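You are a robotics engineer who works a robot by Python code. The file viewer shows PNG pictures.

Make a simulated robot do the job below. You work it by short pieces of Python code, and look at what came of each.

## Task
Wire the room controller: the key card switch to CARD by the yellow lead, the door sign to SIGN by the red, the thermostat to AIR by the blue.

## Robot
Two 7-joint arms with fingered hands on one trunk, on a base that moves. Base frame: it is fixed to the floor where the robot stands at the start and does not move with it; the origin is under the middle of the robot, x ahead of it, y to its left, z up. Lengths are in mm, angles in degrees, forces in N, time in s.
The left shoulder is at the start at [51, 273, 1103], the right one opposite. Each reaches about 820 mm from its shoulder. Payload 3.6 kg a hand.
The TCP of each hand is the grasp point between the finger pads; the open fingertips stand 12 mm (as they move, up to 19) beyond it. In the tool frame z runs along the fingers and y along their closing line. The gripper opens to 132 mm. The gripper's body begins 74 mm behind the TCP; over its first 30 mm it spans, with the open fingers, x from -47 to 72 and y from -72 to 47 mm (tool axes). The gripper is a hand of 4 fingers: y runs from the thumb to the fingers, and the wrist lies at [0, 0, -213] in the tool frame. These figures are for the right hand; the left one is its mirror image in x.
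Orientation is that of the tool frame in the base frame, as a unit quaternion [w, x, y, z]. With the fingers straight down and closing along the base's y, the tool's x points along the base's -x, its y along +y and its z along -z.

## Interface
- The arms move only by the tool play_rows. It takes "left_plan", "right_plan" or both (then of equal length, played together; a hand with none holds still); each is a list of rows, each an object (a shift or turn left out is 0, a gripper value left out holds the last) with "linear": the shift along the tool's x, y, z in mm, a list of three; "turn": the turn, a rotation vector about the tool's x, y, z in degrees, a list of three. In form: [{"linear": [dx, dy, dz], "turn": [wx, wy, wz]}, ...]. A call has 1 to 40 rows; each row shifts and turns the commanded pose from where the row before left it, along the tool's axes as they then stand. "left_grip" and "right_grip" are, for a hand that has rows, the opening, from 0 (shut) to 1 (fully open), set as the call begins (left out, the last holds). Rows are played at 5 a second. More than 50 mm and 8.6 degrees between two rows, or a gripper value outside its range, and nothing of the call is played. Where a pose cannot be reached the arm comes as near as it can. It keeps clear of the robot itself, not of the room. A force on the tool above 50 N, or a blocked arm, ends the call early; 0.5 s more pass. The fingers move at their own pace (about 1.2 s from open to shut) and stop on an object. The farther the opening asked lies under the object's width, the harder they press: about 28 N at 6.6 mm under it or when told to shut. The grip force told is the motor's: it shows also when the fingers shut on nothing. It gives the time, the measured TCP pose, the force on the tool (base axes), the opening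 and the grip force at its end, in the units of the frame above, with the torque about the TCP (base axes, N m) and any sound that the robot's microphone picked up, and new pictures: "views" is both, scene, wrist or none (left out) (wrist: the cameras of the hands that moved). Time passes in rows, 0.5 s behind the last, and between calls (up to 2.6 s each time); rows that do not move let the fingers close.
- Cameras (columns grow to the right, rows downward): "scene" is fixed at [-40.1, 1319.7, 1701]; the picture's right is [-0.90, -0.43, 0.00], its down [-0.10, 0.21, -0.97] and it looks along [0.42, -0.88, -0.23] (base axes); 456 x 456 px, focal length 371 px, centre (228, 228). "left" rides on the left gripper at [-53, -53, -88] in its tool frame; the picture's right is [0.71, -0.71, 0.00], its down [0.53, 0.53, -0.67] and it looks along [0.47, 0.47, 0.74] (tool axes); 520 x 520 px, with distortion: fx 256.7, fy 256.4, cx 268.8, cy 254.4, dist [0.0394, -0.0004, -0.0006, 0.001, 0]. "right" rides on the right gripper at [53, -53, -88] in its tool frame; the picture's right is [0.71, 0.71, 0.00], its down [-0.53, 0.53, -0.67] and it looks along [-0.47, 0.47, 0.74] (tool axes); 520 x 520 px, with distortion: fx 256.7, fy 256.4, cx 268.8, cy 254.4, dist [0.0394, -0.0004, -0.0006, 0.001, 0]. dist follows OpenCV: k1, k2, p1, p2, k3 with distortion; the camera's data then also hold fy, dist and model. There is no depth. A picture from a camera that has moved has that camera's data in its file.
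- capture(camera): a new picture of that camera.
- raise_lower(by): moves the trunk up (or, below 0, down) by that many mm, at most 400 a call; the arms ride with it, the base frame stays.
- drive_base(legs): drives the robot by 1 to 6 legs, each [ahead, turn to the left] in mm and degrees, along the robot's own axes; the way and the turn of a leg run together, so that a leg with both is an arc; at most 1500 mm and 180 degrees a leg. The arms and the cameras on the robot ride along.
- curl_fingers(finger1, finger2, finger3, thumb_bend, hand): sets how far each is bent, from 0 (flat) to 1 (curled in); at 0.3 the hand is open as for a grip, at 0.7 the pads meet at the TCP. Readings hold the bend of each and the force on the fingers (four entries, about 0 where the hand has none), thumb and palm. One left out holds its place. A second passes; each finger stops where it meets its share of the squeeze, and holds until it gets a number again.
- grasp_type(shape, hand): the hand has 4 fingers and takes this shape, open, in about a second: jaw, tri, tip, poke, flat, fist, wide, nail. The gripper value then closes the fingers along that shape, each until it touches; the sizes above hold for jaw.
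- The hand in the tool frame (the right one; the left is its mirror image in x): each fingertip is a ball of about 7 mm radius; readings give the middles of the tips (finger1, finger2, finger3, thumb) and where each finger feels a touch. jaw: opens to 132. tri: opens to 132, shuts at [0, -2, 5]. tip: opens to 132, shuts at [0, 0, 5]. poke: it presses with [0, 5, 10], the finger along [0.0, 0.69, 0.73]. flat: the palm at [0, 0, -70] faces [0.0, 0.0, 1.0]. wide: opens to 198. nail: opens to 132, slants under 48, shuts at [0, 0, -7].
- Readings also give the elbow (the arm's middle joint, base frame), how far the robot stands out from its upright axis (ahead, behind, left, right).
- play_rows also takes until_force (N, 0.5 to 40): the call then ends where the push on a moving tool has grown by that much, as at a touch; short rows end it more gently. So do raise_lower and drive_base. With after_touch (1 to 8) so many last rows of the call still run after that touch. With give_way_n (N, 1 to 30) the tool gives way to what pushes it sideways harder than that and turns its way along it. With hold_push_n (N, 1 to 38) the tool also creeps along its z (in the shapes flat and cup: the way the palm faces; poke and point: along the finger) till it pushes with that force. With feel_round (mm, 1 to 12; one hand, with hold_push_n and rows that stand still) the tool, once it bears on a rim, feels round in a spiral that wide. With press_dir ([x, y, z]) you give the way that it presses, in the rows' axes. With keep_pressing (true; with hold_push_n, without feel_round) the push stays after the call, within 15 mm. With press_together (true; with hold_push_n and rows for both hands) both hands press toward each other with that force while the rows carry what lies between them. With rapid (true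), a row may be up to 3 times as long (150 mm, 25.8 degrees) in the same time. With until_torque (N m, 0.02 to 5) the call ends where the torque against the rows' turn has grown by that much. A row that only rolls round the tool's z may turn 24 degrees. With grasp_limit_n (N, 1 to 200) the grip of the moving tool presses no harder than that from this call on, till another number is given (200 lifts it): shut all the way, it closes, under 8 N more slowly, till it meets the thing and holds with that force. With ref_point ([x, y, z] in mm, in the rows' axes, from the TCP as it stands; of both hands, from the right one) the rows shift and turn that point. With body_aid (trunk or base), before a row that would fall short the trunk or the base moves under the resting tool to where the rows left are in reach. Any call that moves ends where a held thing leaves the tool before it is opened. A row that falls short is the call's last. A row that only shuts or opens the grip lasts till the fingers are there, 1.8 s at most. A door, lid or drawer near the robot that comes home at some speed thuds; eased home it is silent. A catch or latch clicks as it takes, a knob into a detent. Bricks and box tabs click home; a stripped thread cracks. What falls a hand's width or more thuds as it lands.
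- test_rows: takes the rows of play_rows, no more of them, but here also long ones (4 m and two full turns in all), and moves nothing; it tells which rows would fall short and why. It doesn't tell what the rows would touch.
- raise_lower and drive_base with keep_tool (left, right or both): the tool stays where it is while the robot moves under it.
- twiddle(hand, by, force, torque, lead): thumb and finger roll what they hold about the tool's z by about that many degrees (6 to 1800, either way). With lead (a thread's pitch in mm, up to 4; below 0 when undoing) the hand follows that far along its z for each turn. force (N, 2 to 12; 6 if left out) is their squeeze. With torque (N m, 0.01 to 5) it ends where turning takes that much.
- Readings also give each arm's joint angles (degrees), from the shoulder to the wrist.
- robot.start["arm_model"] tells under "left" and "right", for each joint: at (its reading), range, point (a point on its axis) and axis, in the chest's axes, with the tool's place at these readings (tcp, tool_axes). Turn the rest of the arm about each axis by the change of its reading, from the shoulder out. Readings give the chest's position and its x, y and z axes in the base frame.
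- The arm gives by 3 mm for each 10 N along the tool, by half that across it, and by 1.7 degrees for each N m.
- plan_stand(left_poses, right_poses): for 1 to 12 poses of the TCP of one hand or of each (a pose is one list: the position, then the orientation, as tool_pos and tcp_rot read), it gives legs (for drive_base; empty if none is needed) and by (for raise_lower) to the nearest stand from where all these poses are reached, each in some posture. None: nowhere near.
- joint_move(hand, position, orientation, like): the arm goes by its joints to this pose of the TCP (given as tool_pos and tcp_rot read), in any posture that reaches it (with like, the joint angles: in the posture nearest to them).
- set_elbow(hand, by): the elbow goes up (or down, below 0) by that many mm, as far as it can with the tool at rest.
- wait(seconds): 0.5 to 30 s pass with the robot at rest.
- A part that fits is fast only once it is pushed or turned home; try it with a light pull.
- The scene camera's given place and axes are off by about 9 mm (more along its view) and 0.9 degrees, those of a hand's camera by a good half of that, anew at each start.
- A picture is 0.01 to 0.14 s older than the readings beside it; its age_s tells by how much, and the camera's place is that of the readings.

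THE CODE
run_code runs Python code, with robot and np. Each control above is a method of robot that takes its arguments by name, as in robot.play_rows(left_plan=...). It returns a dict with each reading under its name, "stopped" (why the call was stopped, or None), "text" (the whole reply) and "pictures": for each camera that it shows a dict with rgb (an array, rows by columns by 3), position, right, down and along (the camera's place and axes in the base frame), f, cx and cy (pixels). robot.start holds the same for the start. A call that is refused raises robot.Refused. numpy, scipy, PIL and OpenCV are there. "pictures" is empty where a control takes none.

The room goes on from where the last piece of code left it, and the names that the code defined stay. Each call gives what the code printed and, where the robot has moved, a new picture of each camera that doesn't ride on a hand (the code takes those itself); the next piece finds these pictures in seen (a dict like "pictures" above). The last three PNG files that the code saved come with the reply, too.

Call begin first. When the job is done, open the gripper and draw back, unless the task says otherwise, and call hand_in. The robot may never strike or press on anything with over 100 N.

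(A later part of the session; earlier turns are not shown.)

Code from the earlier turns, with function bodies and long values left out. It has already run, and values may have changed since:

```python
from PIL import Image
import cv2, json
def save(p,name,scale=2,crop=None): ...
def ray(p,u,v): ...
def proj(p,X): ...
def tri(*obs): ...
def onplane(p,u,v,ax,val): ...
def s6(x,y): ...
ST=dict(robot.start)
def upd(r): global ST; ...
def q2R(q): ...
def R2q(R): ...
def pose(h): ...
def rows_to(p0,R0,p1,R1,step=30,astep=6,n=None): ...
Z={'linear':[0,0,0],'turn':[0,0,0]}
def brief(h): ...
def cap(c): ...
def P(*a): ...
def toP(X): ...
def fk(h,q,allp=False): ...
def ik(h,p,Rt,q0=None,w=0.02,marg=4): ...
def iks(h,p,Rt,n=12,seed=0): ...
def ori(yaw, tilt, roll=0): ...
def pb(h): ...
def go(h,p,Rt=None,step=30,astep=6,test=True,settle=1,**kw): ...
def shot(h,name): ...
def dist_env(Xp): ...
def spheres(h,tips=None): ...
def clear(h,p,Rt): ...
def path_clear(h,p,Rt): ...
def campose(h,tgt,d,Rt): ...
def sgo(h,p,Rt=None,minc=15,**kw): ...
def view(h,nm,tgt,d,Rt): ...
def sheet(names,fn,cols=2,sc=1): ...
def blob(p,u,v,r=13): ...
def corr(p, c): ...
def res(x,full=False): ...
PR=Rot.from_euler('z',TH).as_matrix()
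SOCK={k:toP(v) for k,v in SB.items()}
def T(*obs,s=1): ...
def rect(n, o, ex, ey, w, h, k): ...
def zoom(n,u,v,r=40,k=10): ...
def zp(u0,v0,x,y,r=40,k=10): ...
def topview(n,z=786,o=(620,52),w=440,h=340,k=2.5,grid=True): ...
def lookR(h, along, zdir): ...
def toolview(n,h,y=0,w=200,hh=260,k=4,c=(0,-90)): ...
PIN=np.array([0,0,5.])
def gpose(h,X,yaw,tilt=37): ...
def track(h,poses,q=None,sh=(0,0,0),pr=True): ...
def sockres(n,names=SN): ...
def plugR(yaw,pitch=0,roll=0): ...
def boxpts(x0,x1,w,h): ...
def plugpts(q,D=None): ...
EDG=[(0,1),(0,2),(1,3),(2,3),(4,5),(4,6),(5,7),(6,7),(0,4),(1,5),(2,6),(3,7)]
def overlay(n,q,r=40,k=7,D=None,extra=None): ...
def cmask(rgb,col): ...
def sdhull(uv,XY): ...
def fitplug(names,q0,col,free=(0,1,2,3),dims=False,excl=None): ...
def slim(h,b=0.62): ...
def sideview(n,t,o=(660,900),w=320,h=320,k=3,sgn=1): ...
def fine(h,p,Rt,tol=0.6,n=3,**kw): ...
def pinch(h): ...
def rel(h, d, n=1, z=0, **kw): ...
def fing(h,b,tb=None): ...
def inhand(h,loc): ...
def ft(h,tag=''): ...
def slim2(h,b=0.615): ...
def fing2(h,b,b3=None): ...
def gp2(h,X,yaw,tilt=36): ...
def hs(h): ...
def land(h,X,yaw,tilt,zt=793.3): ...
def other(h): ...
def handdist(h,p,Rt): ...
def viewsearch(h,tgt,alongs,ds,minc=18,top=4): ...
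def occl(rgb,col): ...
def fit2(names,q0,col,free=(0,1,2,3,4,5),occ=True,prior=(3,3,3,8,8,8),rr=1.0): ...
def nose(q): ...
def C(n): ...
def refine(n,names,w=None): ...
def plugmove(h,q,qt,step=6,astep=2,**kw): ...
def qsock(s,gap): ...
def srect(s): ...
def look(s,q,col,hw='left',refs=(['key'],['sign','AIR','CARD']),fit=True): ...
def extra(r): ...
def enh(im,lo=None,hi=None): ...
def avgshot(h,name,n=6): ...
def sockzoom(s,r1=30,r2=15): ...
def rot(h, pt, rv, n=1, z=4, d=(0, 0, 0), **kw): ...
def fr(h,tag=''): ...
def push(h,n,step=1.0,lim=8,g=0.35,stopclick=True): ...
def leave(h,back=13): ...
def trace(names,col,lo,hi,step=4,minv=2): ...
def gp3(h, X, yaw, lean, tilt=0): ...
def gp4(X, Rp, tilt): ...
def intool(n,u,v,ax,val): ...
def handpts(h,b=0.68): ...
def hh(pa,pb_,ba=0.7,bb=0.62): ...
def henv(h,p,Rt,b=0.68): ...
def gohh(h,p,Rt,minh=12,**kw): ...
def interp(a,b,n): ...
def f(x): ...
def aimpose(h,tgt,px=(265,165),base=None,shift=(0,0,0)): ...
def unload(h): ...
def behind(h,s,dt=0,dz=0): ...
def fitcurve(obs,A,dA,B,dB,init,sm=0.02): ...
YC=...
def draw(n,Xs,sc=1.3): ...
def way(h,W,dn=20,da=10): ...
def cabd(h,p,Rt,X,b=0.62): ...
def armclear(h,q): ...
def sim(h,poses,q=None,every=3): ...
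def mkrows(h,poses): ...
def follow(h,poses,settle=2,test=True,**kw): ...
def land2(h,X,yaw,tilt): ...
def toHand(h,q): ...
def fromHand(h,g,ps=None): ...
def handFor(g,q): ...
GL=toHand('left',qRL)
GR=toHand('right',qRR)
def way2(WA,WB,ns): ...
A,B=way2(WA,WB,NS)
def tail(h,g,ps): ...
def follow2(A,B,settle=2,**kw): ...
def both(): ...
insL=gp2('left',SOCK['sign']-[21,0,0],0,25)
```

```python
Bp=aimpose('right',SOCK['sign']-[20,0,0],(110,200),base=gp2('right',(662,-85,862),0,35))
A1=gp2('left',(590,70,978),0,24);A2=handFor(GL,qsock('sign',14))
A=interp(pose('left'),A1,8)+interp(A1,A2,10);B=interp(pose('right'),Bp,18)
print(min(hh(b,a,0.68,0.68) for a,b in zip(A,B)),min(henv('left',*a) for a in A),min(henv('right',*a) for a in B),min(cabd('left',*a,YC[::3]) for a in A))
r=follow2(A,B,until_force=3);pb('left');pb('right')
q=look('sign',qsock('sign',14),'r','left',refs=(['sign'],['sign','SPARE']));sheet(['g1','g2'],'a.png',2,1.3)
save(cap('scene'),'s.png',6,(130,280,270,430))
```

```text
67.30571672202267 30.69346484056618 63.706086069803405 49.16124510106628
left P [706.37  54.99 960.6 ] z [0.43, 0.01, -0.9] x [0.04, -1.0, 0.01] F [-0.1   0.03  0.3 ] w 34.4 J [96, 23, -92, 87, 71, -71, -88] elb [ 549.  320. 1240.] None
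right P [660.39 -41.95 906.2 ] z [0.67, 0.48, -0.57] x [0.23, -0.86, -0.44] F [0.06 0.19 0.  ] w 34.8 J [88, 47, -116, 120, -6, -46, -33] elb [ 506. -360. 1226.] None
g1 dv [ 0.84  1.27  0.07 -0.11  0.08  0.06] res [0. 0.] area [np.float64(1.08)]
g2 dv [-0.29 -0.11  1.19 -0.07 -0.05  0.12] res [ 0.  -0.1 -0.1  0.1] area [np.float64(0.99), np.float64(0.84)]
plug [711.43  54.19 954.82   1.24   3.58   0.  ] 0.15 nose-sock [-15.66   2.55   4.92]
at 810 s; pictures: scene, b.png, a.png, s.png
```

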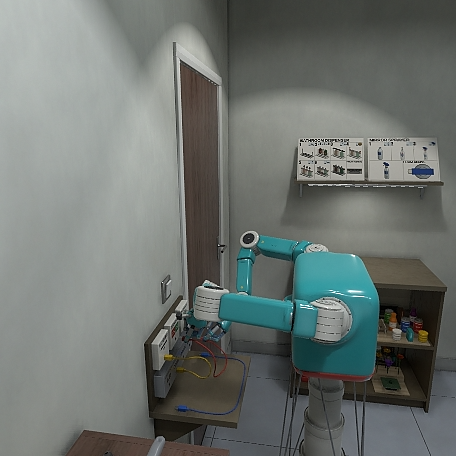

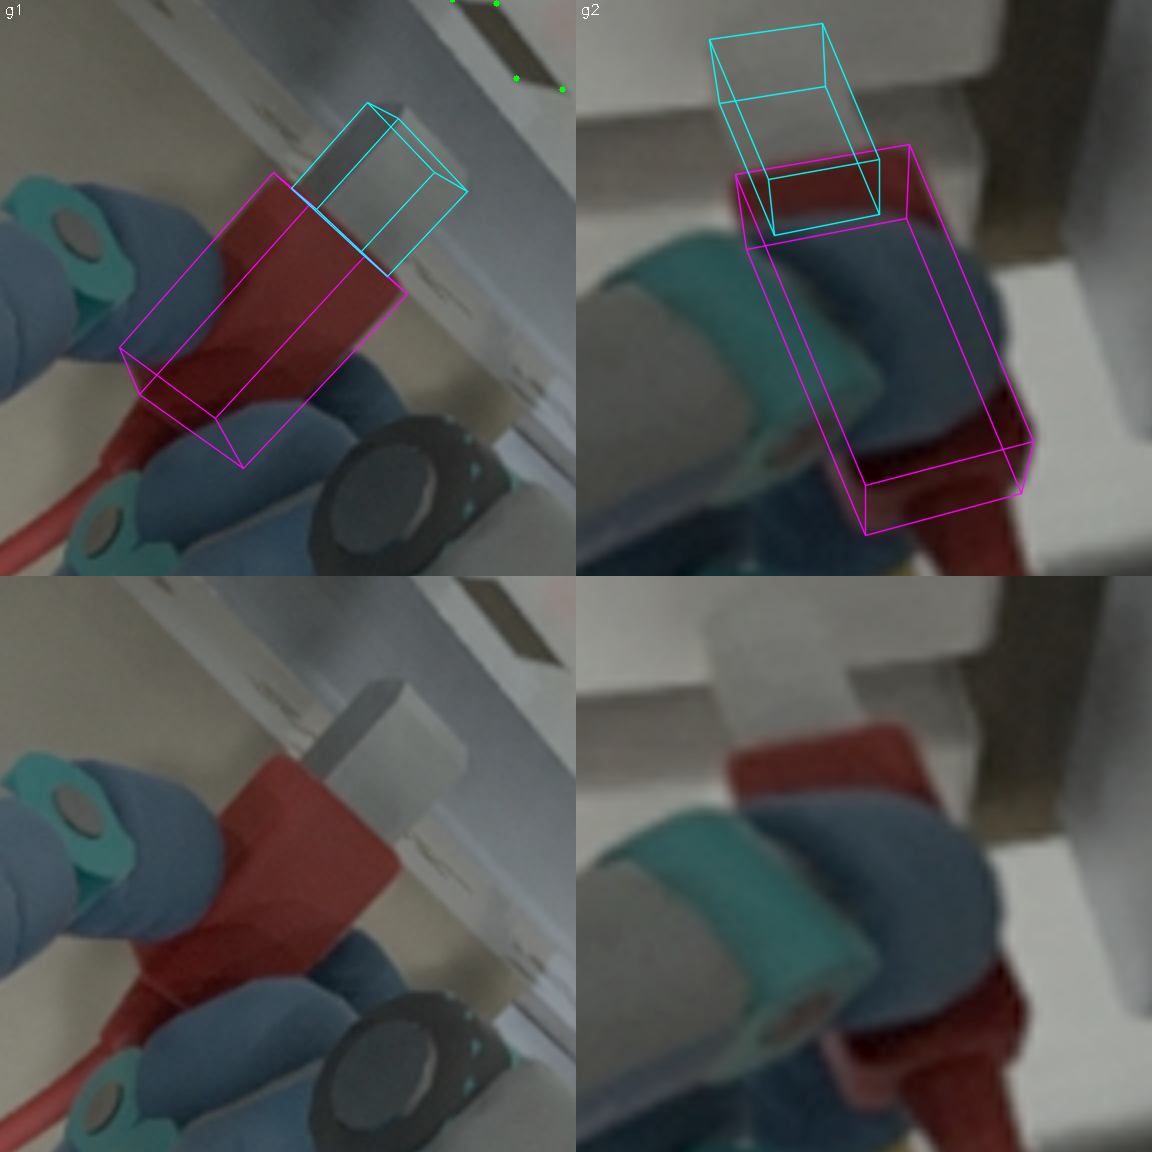

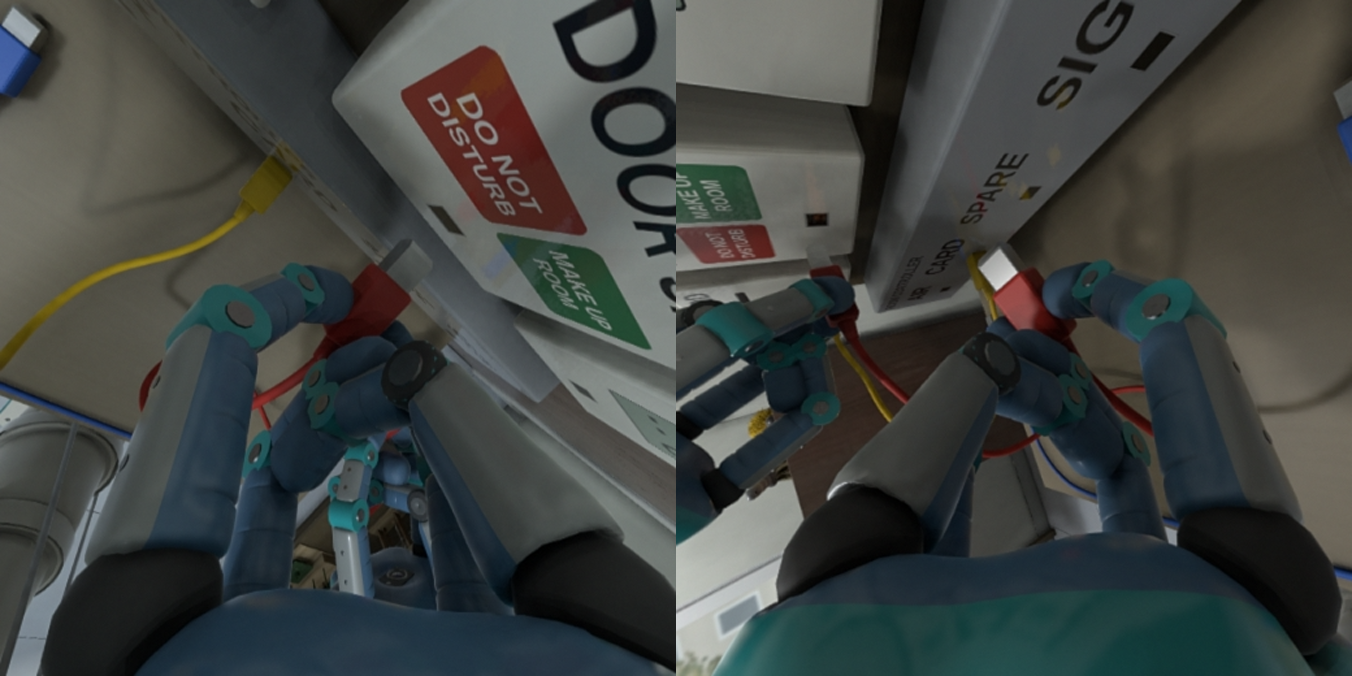

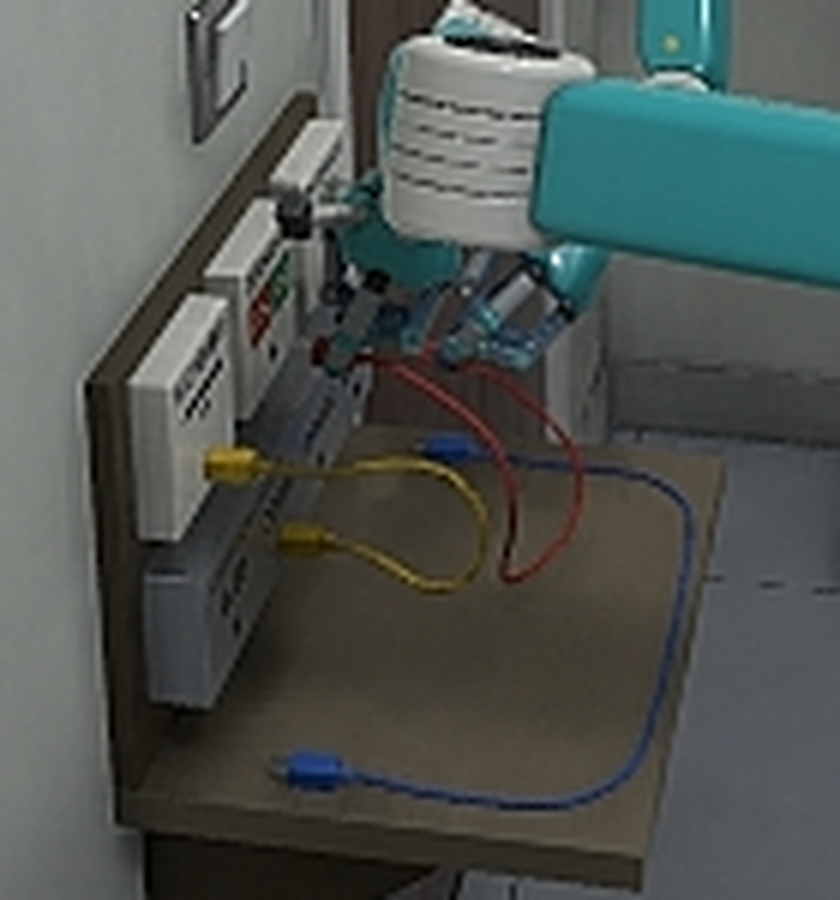

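```python
def hroll(h): 
    Rt=PR.T@pose(h)[1];return np.degrees(np.arcsin(-Rt[2,0]))
q[5]=hroll('left');q[3]=1.7;print(q)
qt=qsock('sign',5);qt[4]=1.0;qt[2]-=0.4
g=toHand('left',q);print('env at 7 in',henv('left',*handFor(g,qsock('sign',-7)+[0,0,0,0,1,0])))
r=plugmove('left',q,qt,step=3,astep=1.5,until_force=3);pb('left');hs('left')
q=look('sign',qt,'r','left',refs=(['sign'],['sign','SPARE']))
```

```text
[711.43  54.19 954.82   1.7    3.58  -0.38]
env at 7 in 5.71340848984039
left P [717.1   52.51 958.6 ] z [0.39, 0.01, -0.92] x [0.01, -1.0, -0.01] F [ 0.61 -1.11 -0.7 ] w 34.4 J [95, 22, -91, 82, 74, -70, -95] elb [ 551.  313. 1232.] None
left P [717.1   52.51 958.6 ] F [ 0.61 -1.11 -0.7 ] tips [-12.2, -0.5, 4.5] [12.2, -0.2, 3.2] ff [9.4, 0.0, 9.3, 0.0, 0.0, 0.0] bend [0.68, 0.87, 0.67, 1.0] gf 9.4 None
g1 dv [-0.48  0.6   0.23 -0.07 -0.06  0.  ] res [-0.  0.] area [np.float64(0.43)]
g2 dv [-0.78 -0.44  1.81 -0.05 -0.23  0.99] res [ 0.1 -0.1 -0.1  0.1] area [np.float64(2.93), np.float64(0.85)]
plug [722.63  52.95 951.38   1.49  -0.45   0.  ] 0.23 nose-sock [-4.41  1.42 -0.31]
at 812 s; pictures: scene, b.png
```

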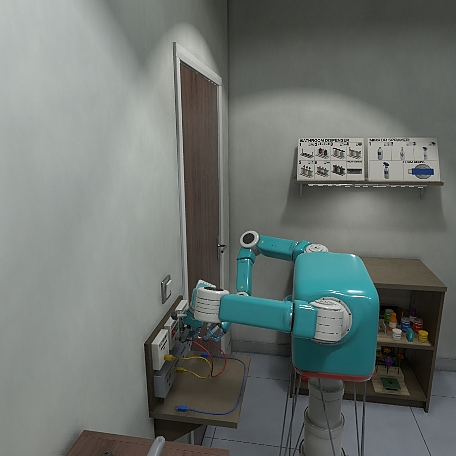

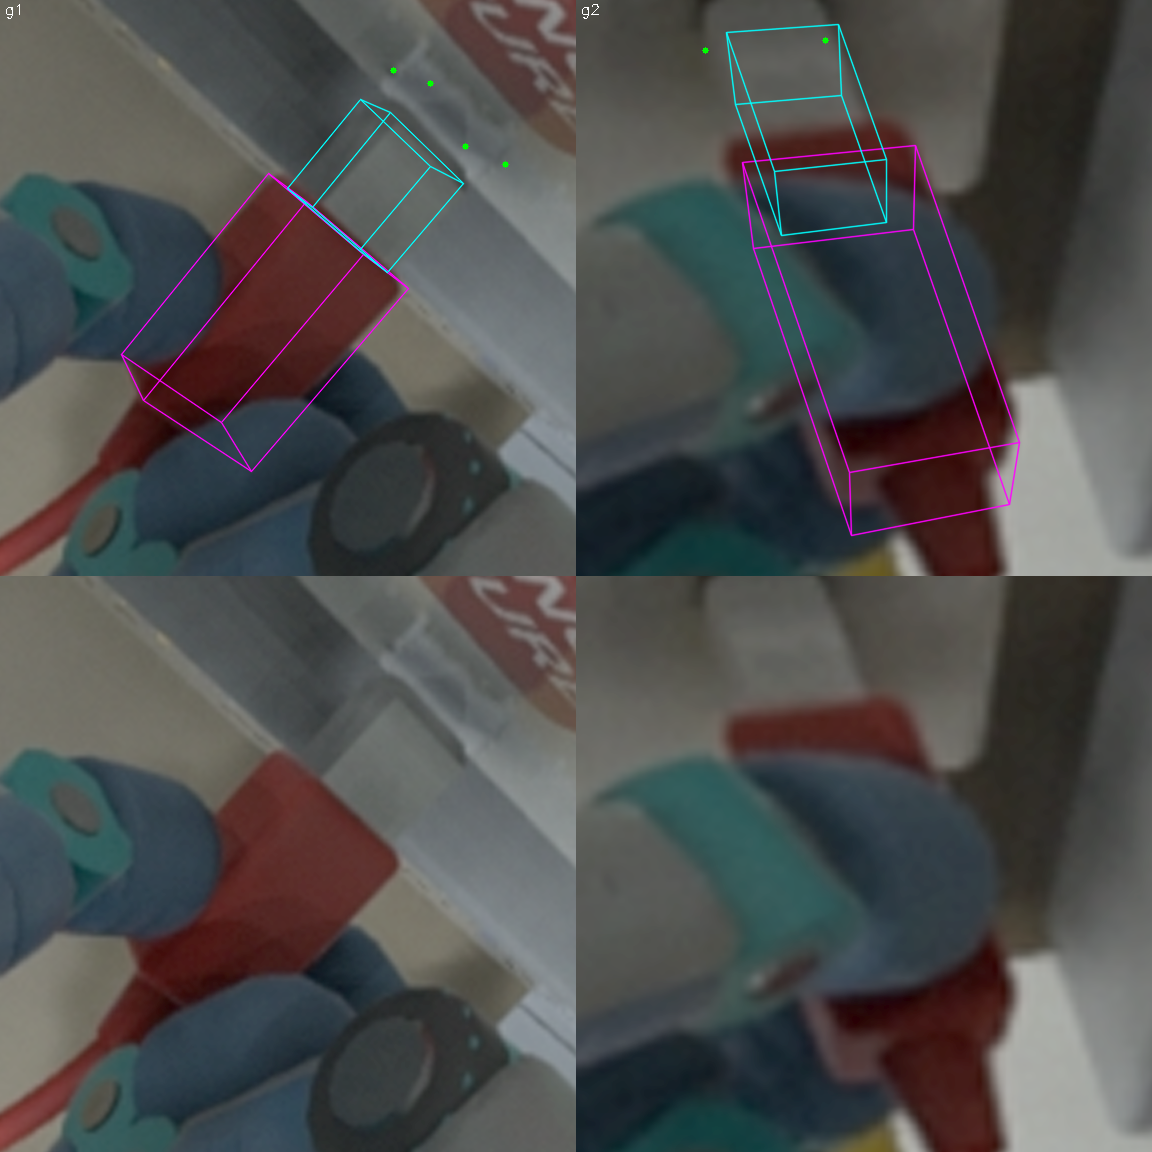

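```python
rel('left',(-5,0,0),2,4);pb('left')
def look2(s,q,col,hw='left',refs=(['key'],['sign','AIR','CARD']),fit=True,free=(0,1,2,3,4),prior=(3,3,3,3,8,8),r1=90,r2=54):
    avgshot(hw,'g1',3);avgshot(other(hw),'g2',3)
    for n,rf in zip(['g1','g2'],refs):
        if rf: refine(n,rf)
    if fit:
        q,e=fit2(['g1','g2'],q,col,free=free,prior=prior);print('plug',q,round(e,2),'nose-sock',nose(q)-SOCK[s])
    show2(s,q,r1,r2);return q
def show2(s,q,r1=90,r2=54):
    g=lambda im: np.clip(255*(im/255.)**0.7,0,255).astype(np.uint8)
    cols=[]
    for n,r in (('g1',r1),('g2',r2)):
        k=540//r//1;k=max(1,270//r);p=C(n);u,v=proj(p,P((q[:3]+SOCK[s])/2))[0];raw=g(zoom(n,u,v,r,k));im=raw.copy()
        for pts_,col in zip(plugpts(np.array(q,float),None),[(255,0,255),(0,255,255)]):
            uv=(proj(p,pts_@PR.T)-[u-r,v-r])*k
            for a,b in EDG: cv2.line(im,tuple(np.round(uv[a]).astype(int).tolist()),tuple(np.round(uv[b]).astype(int).tolist()),col,1,cv2.LINE_AA)
        for x in (proj(p,srect(s)@PR.T)-[u-r,v-r])*k: cv2.circle(im,(int(x[0]),int(x[1])),2,(0,255,0),-1)
        cols.append(np.vstack([cv2.resize(im,(600,600)),cv2.resize(raw,(600,600))]))
    Image.fromarray(np.hstack(cols)).save('b.png')
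q=look2('sign',qsock('sign',10),'r','left',refs=([],['sign','SPARE','SIGN']))
```

```text
left P [712.89  51.96 958.2 ] z [0.39, 0.01, -0.92] x [0.01, -1.0, -0.01] F [ 0.16 -0.15 -0.4 ] w 34.5 J [95, 22, -91, 83, 74, -71, -94] elb [ 547.  319. 1238.] None
g2 dv [-0.42 -0.38  0.64 -0.15 -0.03  0.21] res [ 0.1 -0.1 -0.1  0.3  0.  -0. ] area [np.float64(1.12), np.float64(0.83), np.float64(0.95)]
plug [718.56  53.8  951.59  -0.83   0.9    0.  ] 0.2 nose-sock [-8.47  1.25  0.5 ]
at 813 s; pictures: scene, b.png
```

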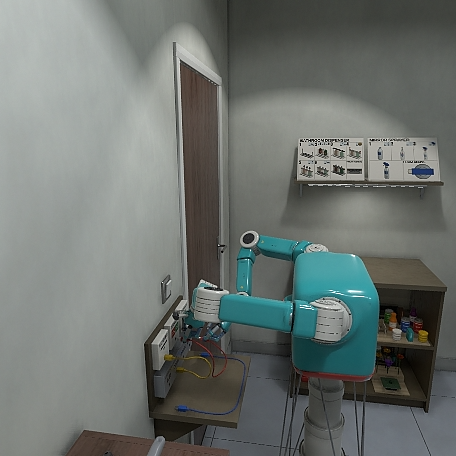

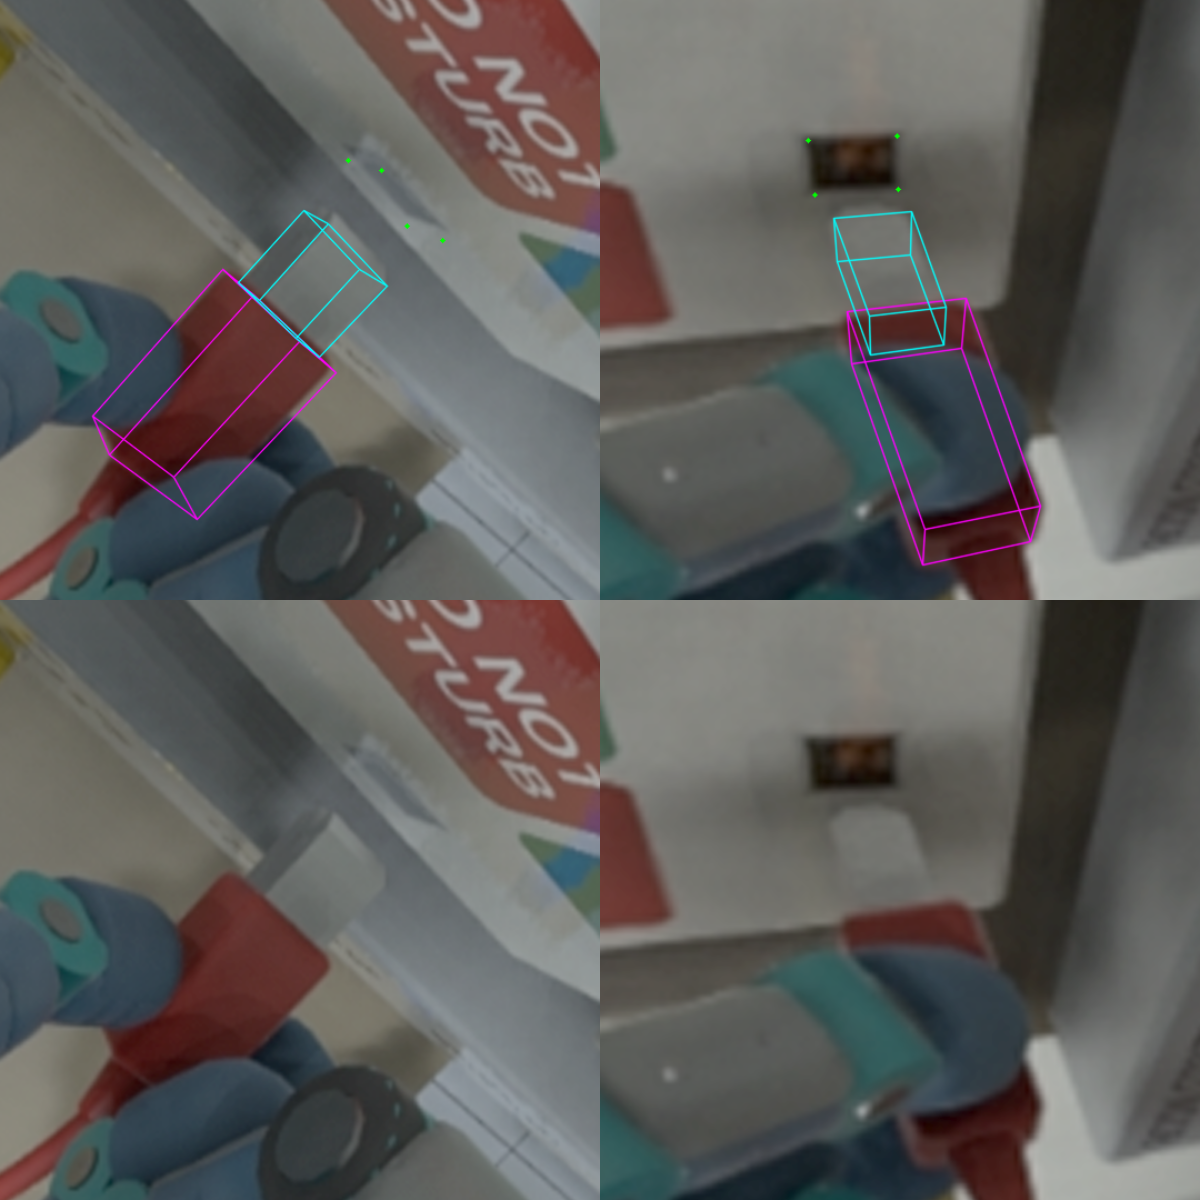

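```python
rel('left',(6,-0.6,-0.8),3,3,until_force=2);fr('left')
r=push('left',14,1.0,6.5)
```

```text
[717.35  52.64 958.5 ] F [-0.04 -0.11 -0.13] T [-0.02  0.03  0.  ] [9.3, 0.0, 9.5, 0.0] [] None
0 [718.89  51.47 957.7 ] F [0.06 0.12 0.13] [9.5, 0.0, 9.4, 0.1] -12.2 12.2 [] None
1 [720.74  52.49 957.8 ] F [ 0.09  0.19 -0.02] [9.3, 0.0, 9.3, 0.0] -12.2 12.2 [] None
2 [720.72  49.9  957.6 ] F [ 0.15  0.32 -0.43] [9.5, 0.1, 9.4, 0.1] -12.2 12.2 [] None
3 [722.72  51.4  956.8 ] F [-0.47  0.09 -0.31] [9.5, 0.1, 9.4, 0.0] -12.2 12.2 [] None
4 [723.87  51.07 957.  ] F [-1.13  0.22 -0.11] [9.6, 0.0, 9.4, 0.1] -12.2 12.2 [] None
5 [724.28  51.05 957.1 ] F [-1.56  0.42 -0.28] [9.8, 0.0, 9.3, 0.0] -12.2 12.2 [] None
6 [723.74  52.04 957.5 ] F [-2.    0.46  0.15] [9.7, 0.1, 9.3, 0.0] -12.2 12.2 [] None
7 [724.61  51.48 957.2 ] F [-3.05  0.31  0.03] [9.9, 0.0, 9.5, 0.0] -12.2 12.2 [] None
8 [725.03  51.46 957.4 ] F [-3.92  0.46 -0.65] [10.1, 0.0, 9.4, 0.0] -12.2 12.2 [] None
9 [725.98  52.96 956.7 ] F [-3.12 -0.28 -0.23] [9.6, 0.0, 9.8, 0.1] -12.2 12.2 [] None
10 [727.69  51.32 957.6 ] F [-3.21  0.44 -0.05] [9.6, 0.1, 9.6, 0.1] -12.2 12.2 [] None
11 [728.28  51.56 957.1 ] F [-4.19  0.04  0.34] [9.9, 0.0, 10.0, 0.1] -12.2 12.2 [] None
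12 [728.41  51.63 956.6 ] F [-5.09  0.39  0.08] [10.1, 0.1, 9.7, 0.0] -12.2 12.2 [] None
13 [729.3  52.2 957.3] F [-6.05  0.42  0.32] [10.2, 0.0, 9.9, 0.1] -12.2 12.2 [] None
at 832 s; pictures: scene
```

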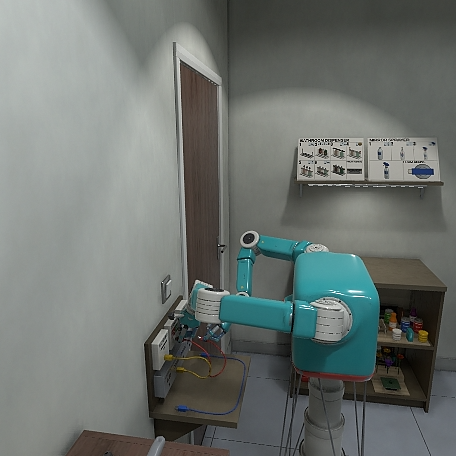

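```python
r=push('left',3,1.0,8)
q=look2('sign',qsock('sign',-6.5),'r','left',refs=([],['SPARE','SIGN']));print(inhand('left',PIN),henv('left',*pose('left')))
```

```text
0 [729.67  52.41 956.9 ] F [-6.85  0.31  0.44] [10.2, 0.0, 10.2, 0.1] -12.2 12.2 [] None
1 [728.16  50.76 956.6 ] F [-8.31  0.4   0.38] [10.6, 0.0, 10.0, 0.1] -12.2 12.2 [] None
g2 dv [-1.03 -0.3   0.51 -0.02 -0.01 -0.14] res [ 0.1  0.  -0.1 -0. ] area [np.float64(0.85), np.float64(0.94)]
plug [733.97  52.89 950.99   3.3    1.86   0.  ] 0.19 nose-sock [6.89 2.17 0.32]
[730.07  50.78 951.98] 6.632389918472768
at 835 s; pictures: scene, b.png
```

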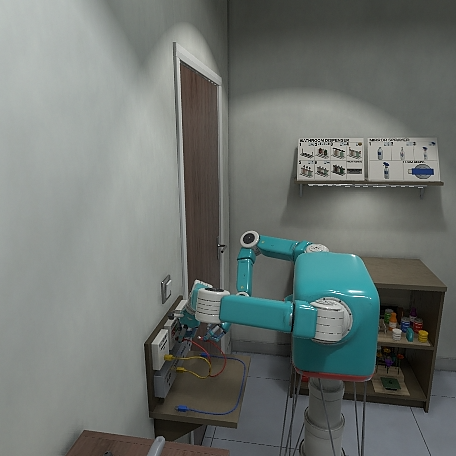

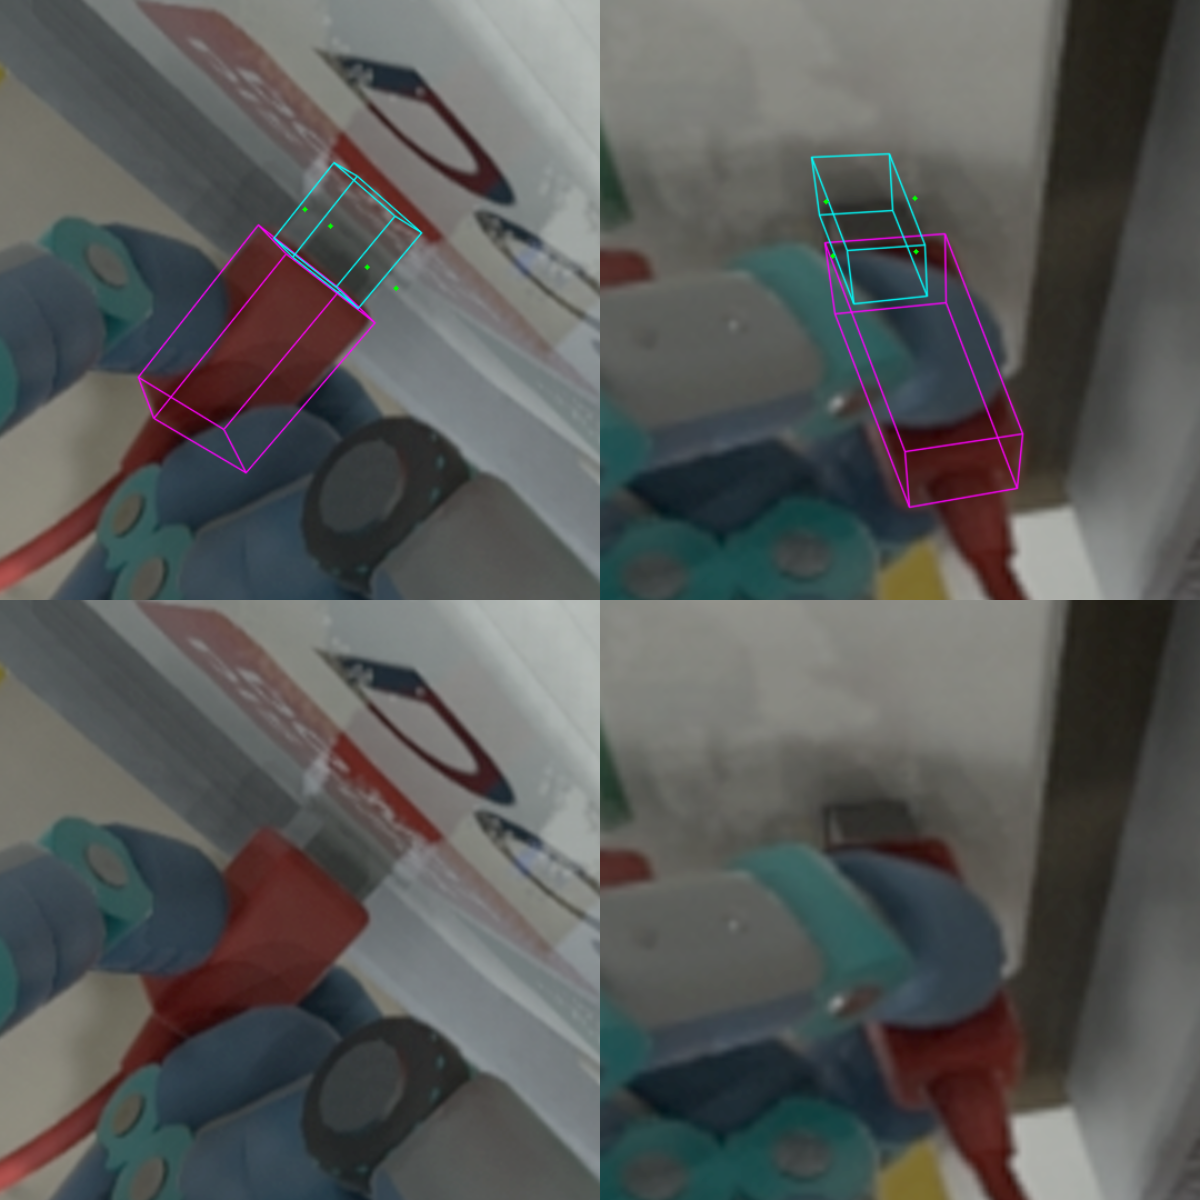

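```python
unload('left')
fing2('left',0.62);hs('left')
c=inhand('left',PIN);print(c)
go('left',*gp2('left',SOCK['sign']+[-41.5,-0.3,0],0,30),step=5,astep=2,settle=3);print(inhand('left',PIN))
q=look2('sign',qsock('sign',-6.5),'r','left',refs=([],['SPARE','SIGN']))
```

```text
[730.4  52.4 956.7] F [-3.82 -0.58 -0.24] T [-0.04  0.    0.  ] [9.5, 0.1, 9.8, 0.0] [] None
 [729.26  53.15 956.2 ] F [ 0.14 -0.95 -0.72] T [ 0.02 -0.03 -0.06] [8.6, 0.0, 9.9, 0.0] [] None
left P [727.87  54.08 956.7 ] F [ 0.66  0.85 -0.2 ] tips [-21.4, 0.0, 4.8] [19.6, -0.4, 5.9] ff [0.0, 0.0, 0.0, 0.0, 0.0, 0.1] bend [0.62, 0.87, 0.62, 1.0] gf 0.0 None
[729.79  54.11 952.09]
[710.84  50.33 951.96]
g2 dv [-0.22 -0.44 -0.5   0.06  0.02 -0.08] res [ 0.  0. -0. -0.] area [np.float64(0.85), np.float64(0.95)]
plug [733.95  55.37 950.88  -0.29   4.25   0.  ] 0.2 nose-sock [6.85 3.05 1.28]
at 841 s; pictures: scene, b.png
```

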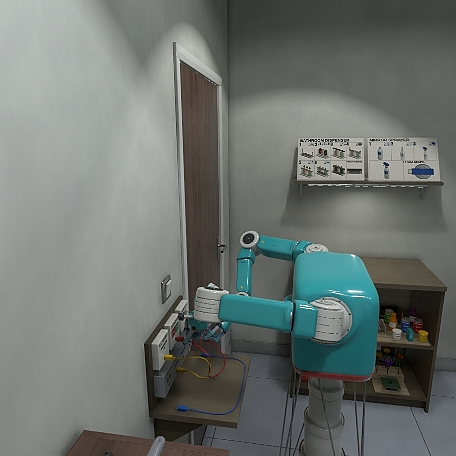

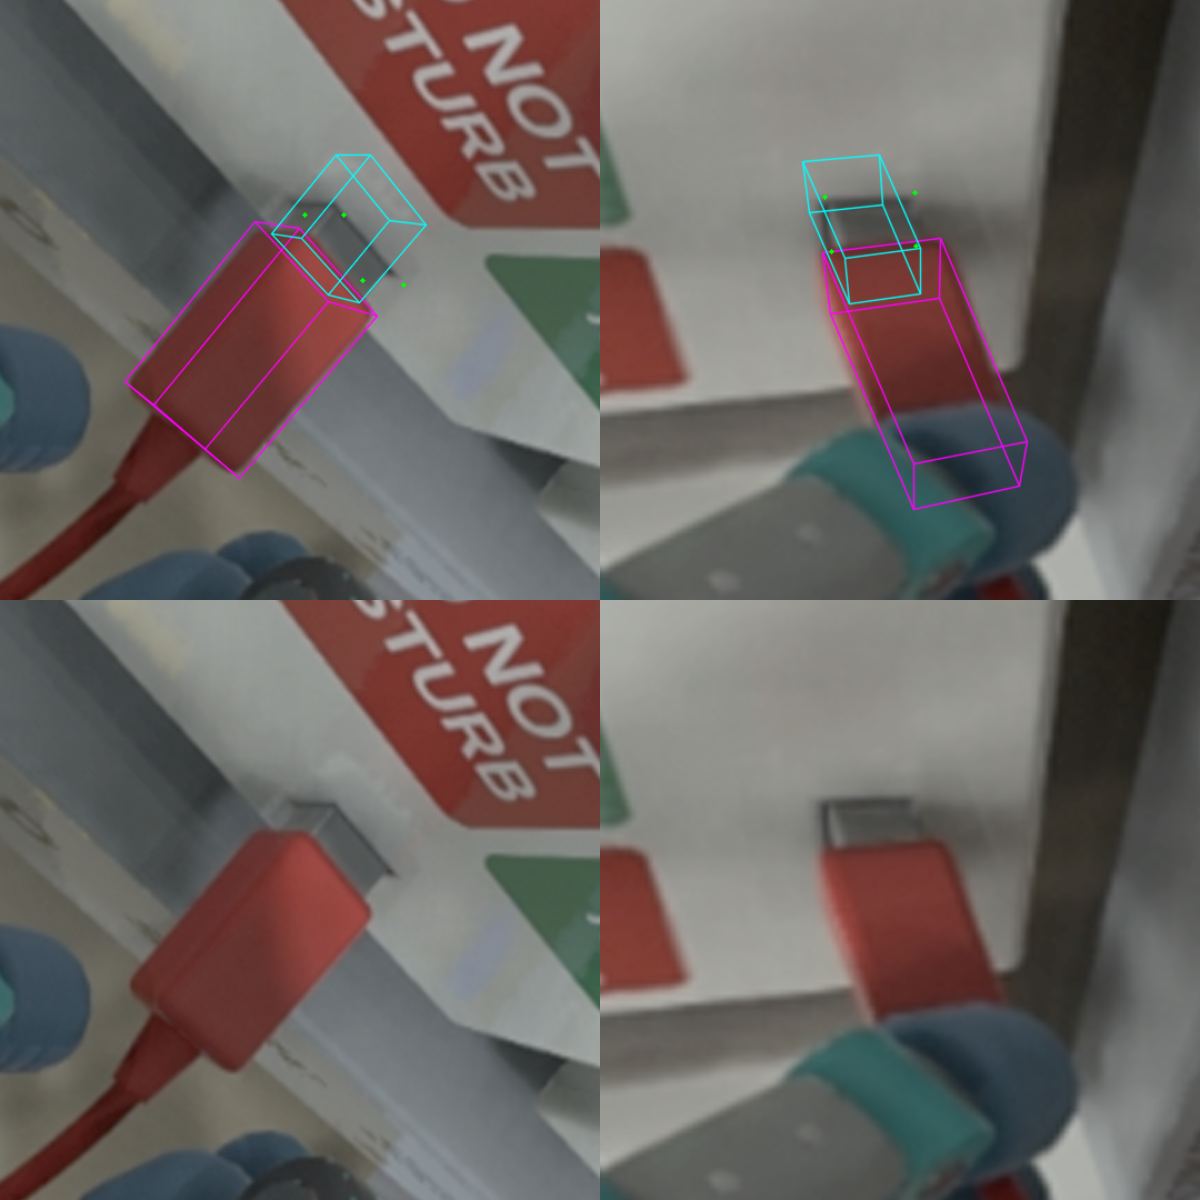

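```python
rel('left',(0,3.0,-1.7),2,3);print(inhand('left',PIN))
fing2('left',0.69);hs('left')
r=push('left',16,1.3,19,g=0.2)
```

```text
[710.8   53.78 948.86]
left P [708.17  53.64 953.3 ] F [ 0.26 -0.18  0.1 ] tips [-8.9, 0.3, 5.5] [8.8, -0.1, 5.8] ff [0.8, 0.1, 0.7, 0.1, 0.1, 0.1] bend [0.68, 0.87, 0.69, 1.0] gf 1.4 None
0 [708.84  53.44 954.4 ] F [-1.08  0.22 -0.12] [1.7, 0.0, 1.6, 0.0] -9.4 8.4 [] None
1 [710.14  52.55 953.9 ] F [-2.8   0.3  -0.12] [2.1, 0.0, 1.9, 0.0] -9.4 8.4 [] None
2 [712.2  53.2 953.4] F [-3.17 -0.04  0.07] [1.9, 0.0, 2.8, 0.0] -6.5 9.6 [] None
3 [712.44  52.92 953.2 ] F [-4.01 -0.15 -0.16] [2.4, 0.0, 3.3, 0.1] -6.8 9.4 [] None
4 [712.93  52.47 952.1 ] F [-6.12 -0.73  0.02] [2.1, 0.1, 0.3, 0.1] -8.0 10.9 [] stopped in row 5 (left hand): the held thing left the tool; the commanded pose is now the measured one
at 850 s; pictures: scene
```

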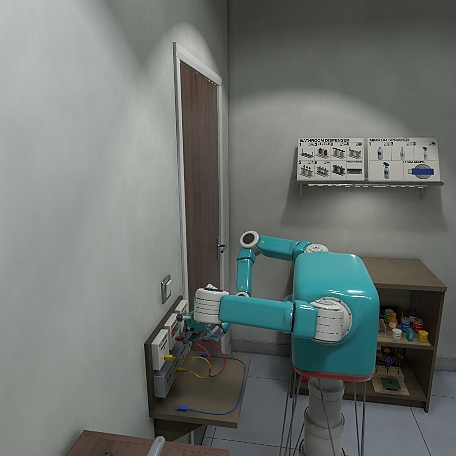

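```python
q=look2('sign',qsock('sign',-7),'r','left',refs=([],['SPARE','SIGN']));hs('left');print(ST['left_touch'])
```

```text
g2 dv [-0.16 -0.53 -0.41  0.07  0.04 -0.07] res [ 0.  0. -0. -0.] area [np.float64(0.85), np.float64(0.94)]
plug [732.17  54.78 952.74  -2.74   0.47   0.  ] 0.21 nose-sock [5.12 1.37 1.46]
left P [712.93  52.47 952.1 ] F [-1.63  0.47  0.3 ] tips [-8.0, 0.1, 5.6] [10.9, -0.6, 5.2] ff [2.1, 0.1, 0.3, 0.1, 0.1, 0.0] bend [0.69, 0.87, 0.68, 1.0] gf 0.7 stopped in row 5 (left hand): the held thing left the tool; the commanded pose is now the measured one
[[-6.6, -3.2, 6.6], None, None, None]
at 853 s; pictures: b.png
```

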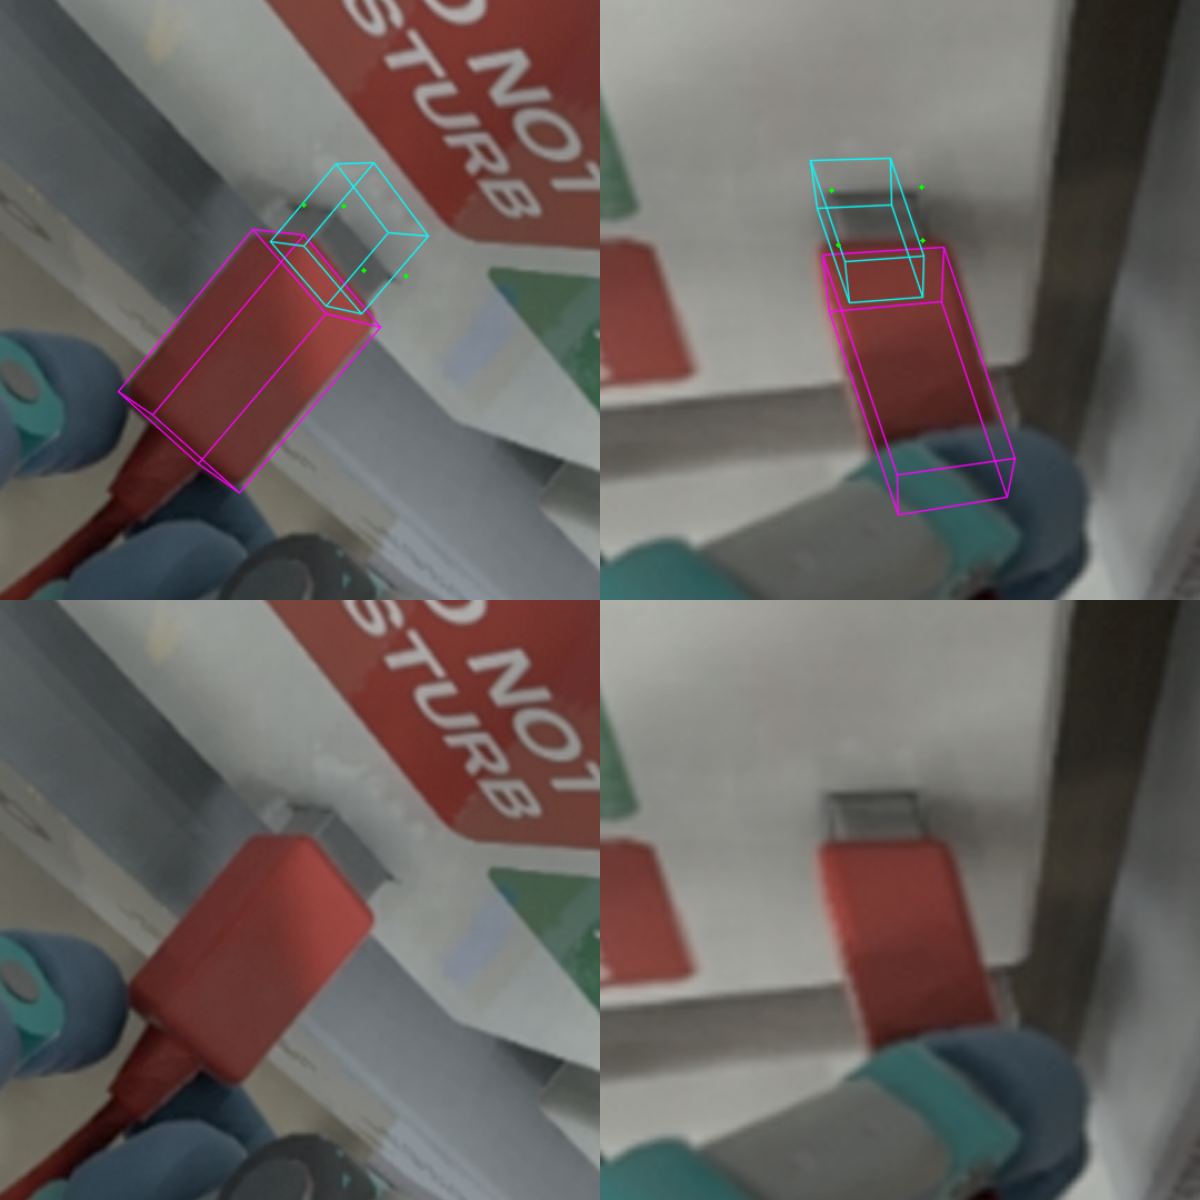

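```python
rel('left',(-1,0.3,1.6),1,3);fing2('left',0.69)
def pushhome(h,lim=16.5,nmax=22):
    snap=False;i=0
    while i<nmax:
        F=toP(ST[h+'_mean force']) if ST.get(h+'_mean force') is not None else np.zeros(3)
        lat=np.clip(np.where(np.abs(F[1:])>0.4,F[1:]*0.2,0),-.5,.5)
        r=rel(h,(1.4,lat[0],lat[1]),1,4);F=toP(r[h+'_mean force']);t=r[h+'_fingertips'];i+=1
        print(i,inhand(h,PIN),'F',F,r[h+'_finger forces'][:4],t[0][0],t[2][0],extra(r),(r['stopped'] or '')[:50])
        snap|=any('snap' in x for x in extra(r))
        if np.linalg.norm(F)>lim or abs(t[0][0]-t[2][0])>23: break
        if r['stopped'] and 'left the tool' not in r['stopped']: break
    return snap
upd(robot.play_rows(left_plan=[Z]*3));print(pushhome('left'))
q=look2('sign',qsock('sign',-12),'r','left',refs=([],['SPARE','SIGN']))
```

```text
1 [714.28  54.01 948.35] F [-2.73 -0.26 -0.13] [1.6, 0.0, 2.4, 0.0] -11.4 5.6 [] 
2 [715.33  53.29 946.85] F [-5.02  0.83 -0.28] [3.2, 0.1, 1.6, 0.1] -5.5 11.4 [] stopped in row 5 (left hand): the held thing left 
3 [714.88  51.75 947.05] F [-5.13 -0.23  0.17] [1.5, 0.1, 0.0, 0.0] -9.3 17.2 [] stopped in row 4 (left hand): the held thing left 
False
g2 dv [-0.14 -0.49 -0.41  0.07  0.04 -0.07] res [ 0.  0. -0. -0.] area [np.float64(0.85), np.float64(0.95)]
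plug [733.59  51.61 950.86   2.89   5.09   0.  ] 0.19 nose-sock [6.43 0.69 1.63]
at 860 s; pictures: scene, b.png
```

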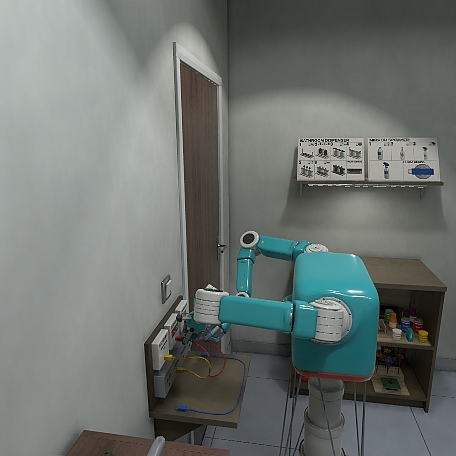

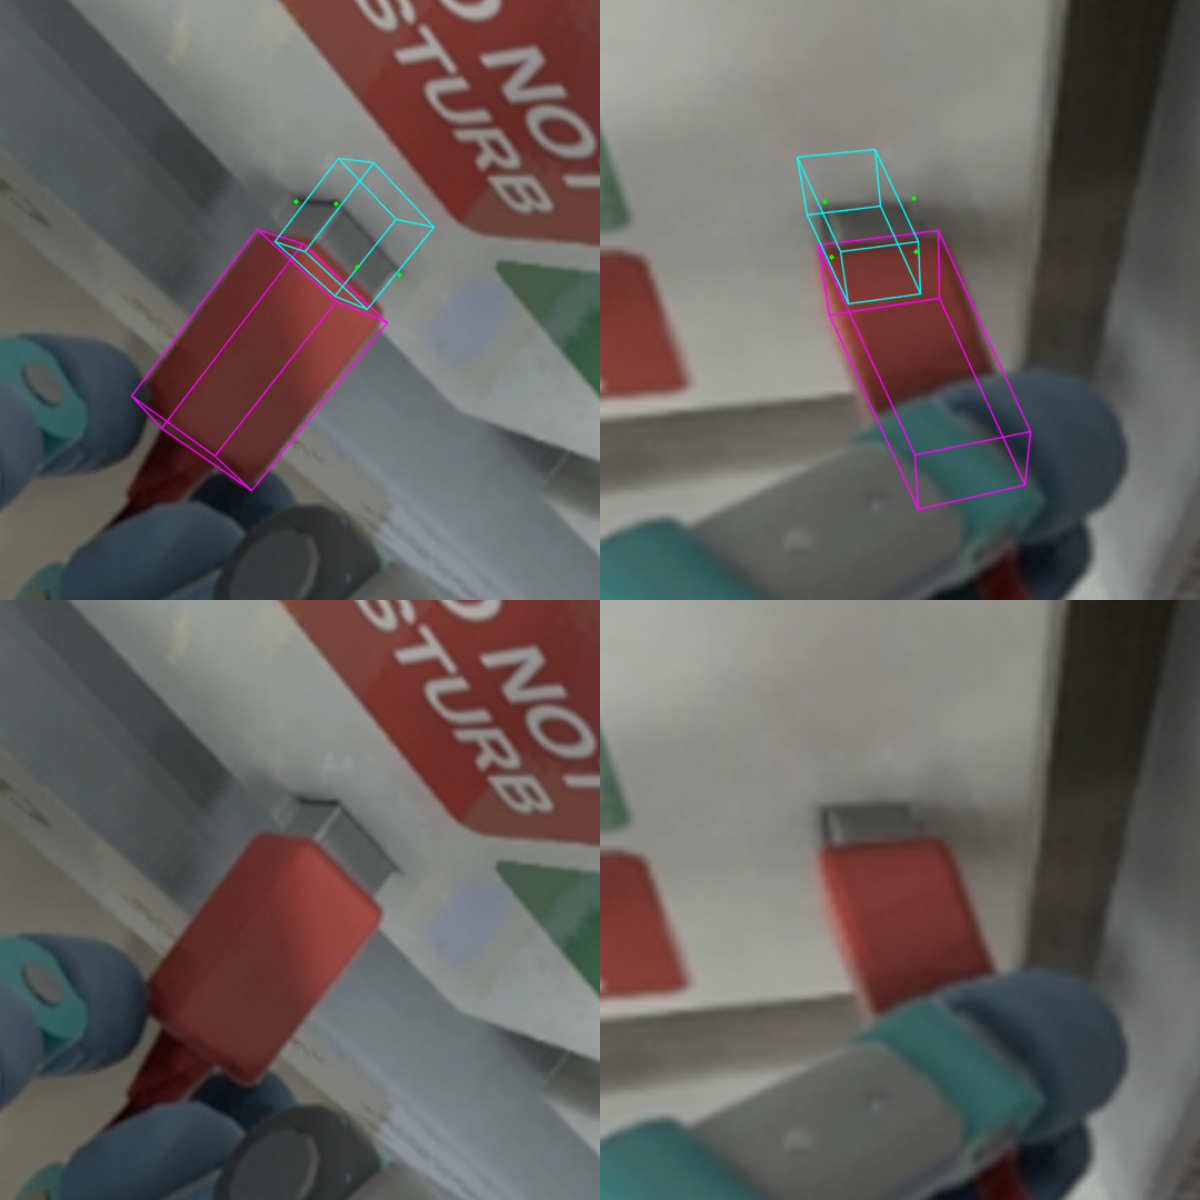

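```python
def center_on(h,tg,tol=0.8,n=4):
    for i in range(n):
        e=np.array(tg)-inhand(h,PIN)
        if np.linalg.norm(e)<tol: break
        rel(h,e*(1 if i==0 else 0.6),max(1,int(np.linalg.norm(e)/4)),3)
    print('pinch at',inhand(h,PIN))
fing2('left',0.62)
rel('left',(-4,0,0),1,1)
center_on('left',SOCK['sign']+[-41.5,0.6,-0.2],1.2)
fing2('left',0.695);hs('left');print(ST['left_touch'])
q=look2('sign',qsock('sign',-7),'r','left',refs=([],['SPARE','SIGN']),fit=False)
```

```text
pinch at [711.32  53.09 950.75]
left P [708.89  52.91 955.1 ] F [-0.39 -0.62 -0.8 ] tips [-8.3, 0.1, 4.7] [8.2, 0.2, 4.4] ff [0.9, 0.1, 0.9, 0.1, 0.0, 0.0] bend [0.68, 0.87, 0.69, 1.0] gf 0.6 None
[[-3.5, -0.1, 5.6], None, [3.1, -1.5, 5.0], None]
g2 dv [-0.15 -0.46 -0.48  0.06  0.04 -0.08] res [ 0.  0. -0. -0.] area [np.float64(0.85), np.float64(0.95)]
at 865 s; pictures: scene, b.png
```

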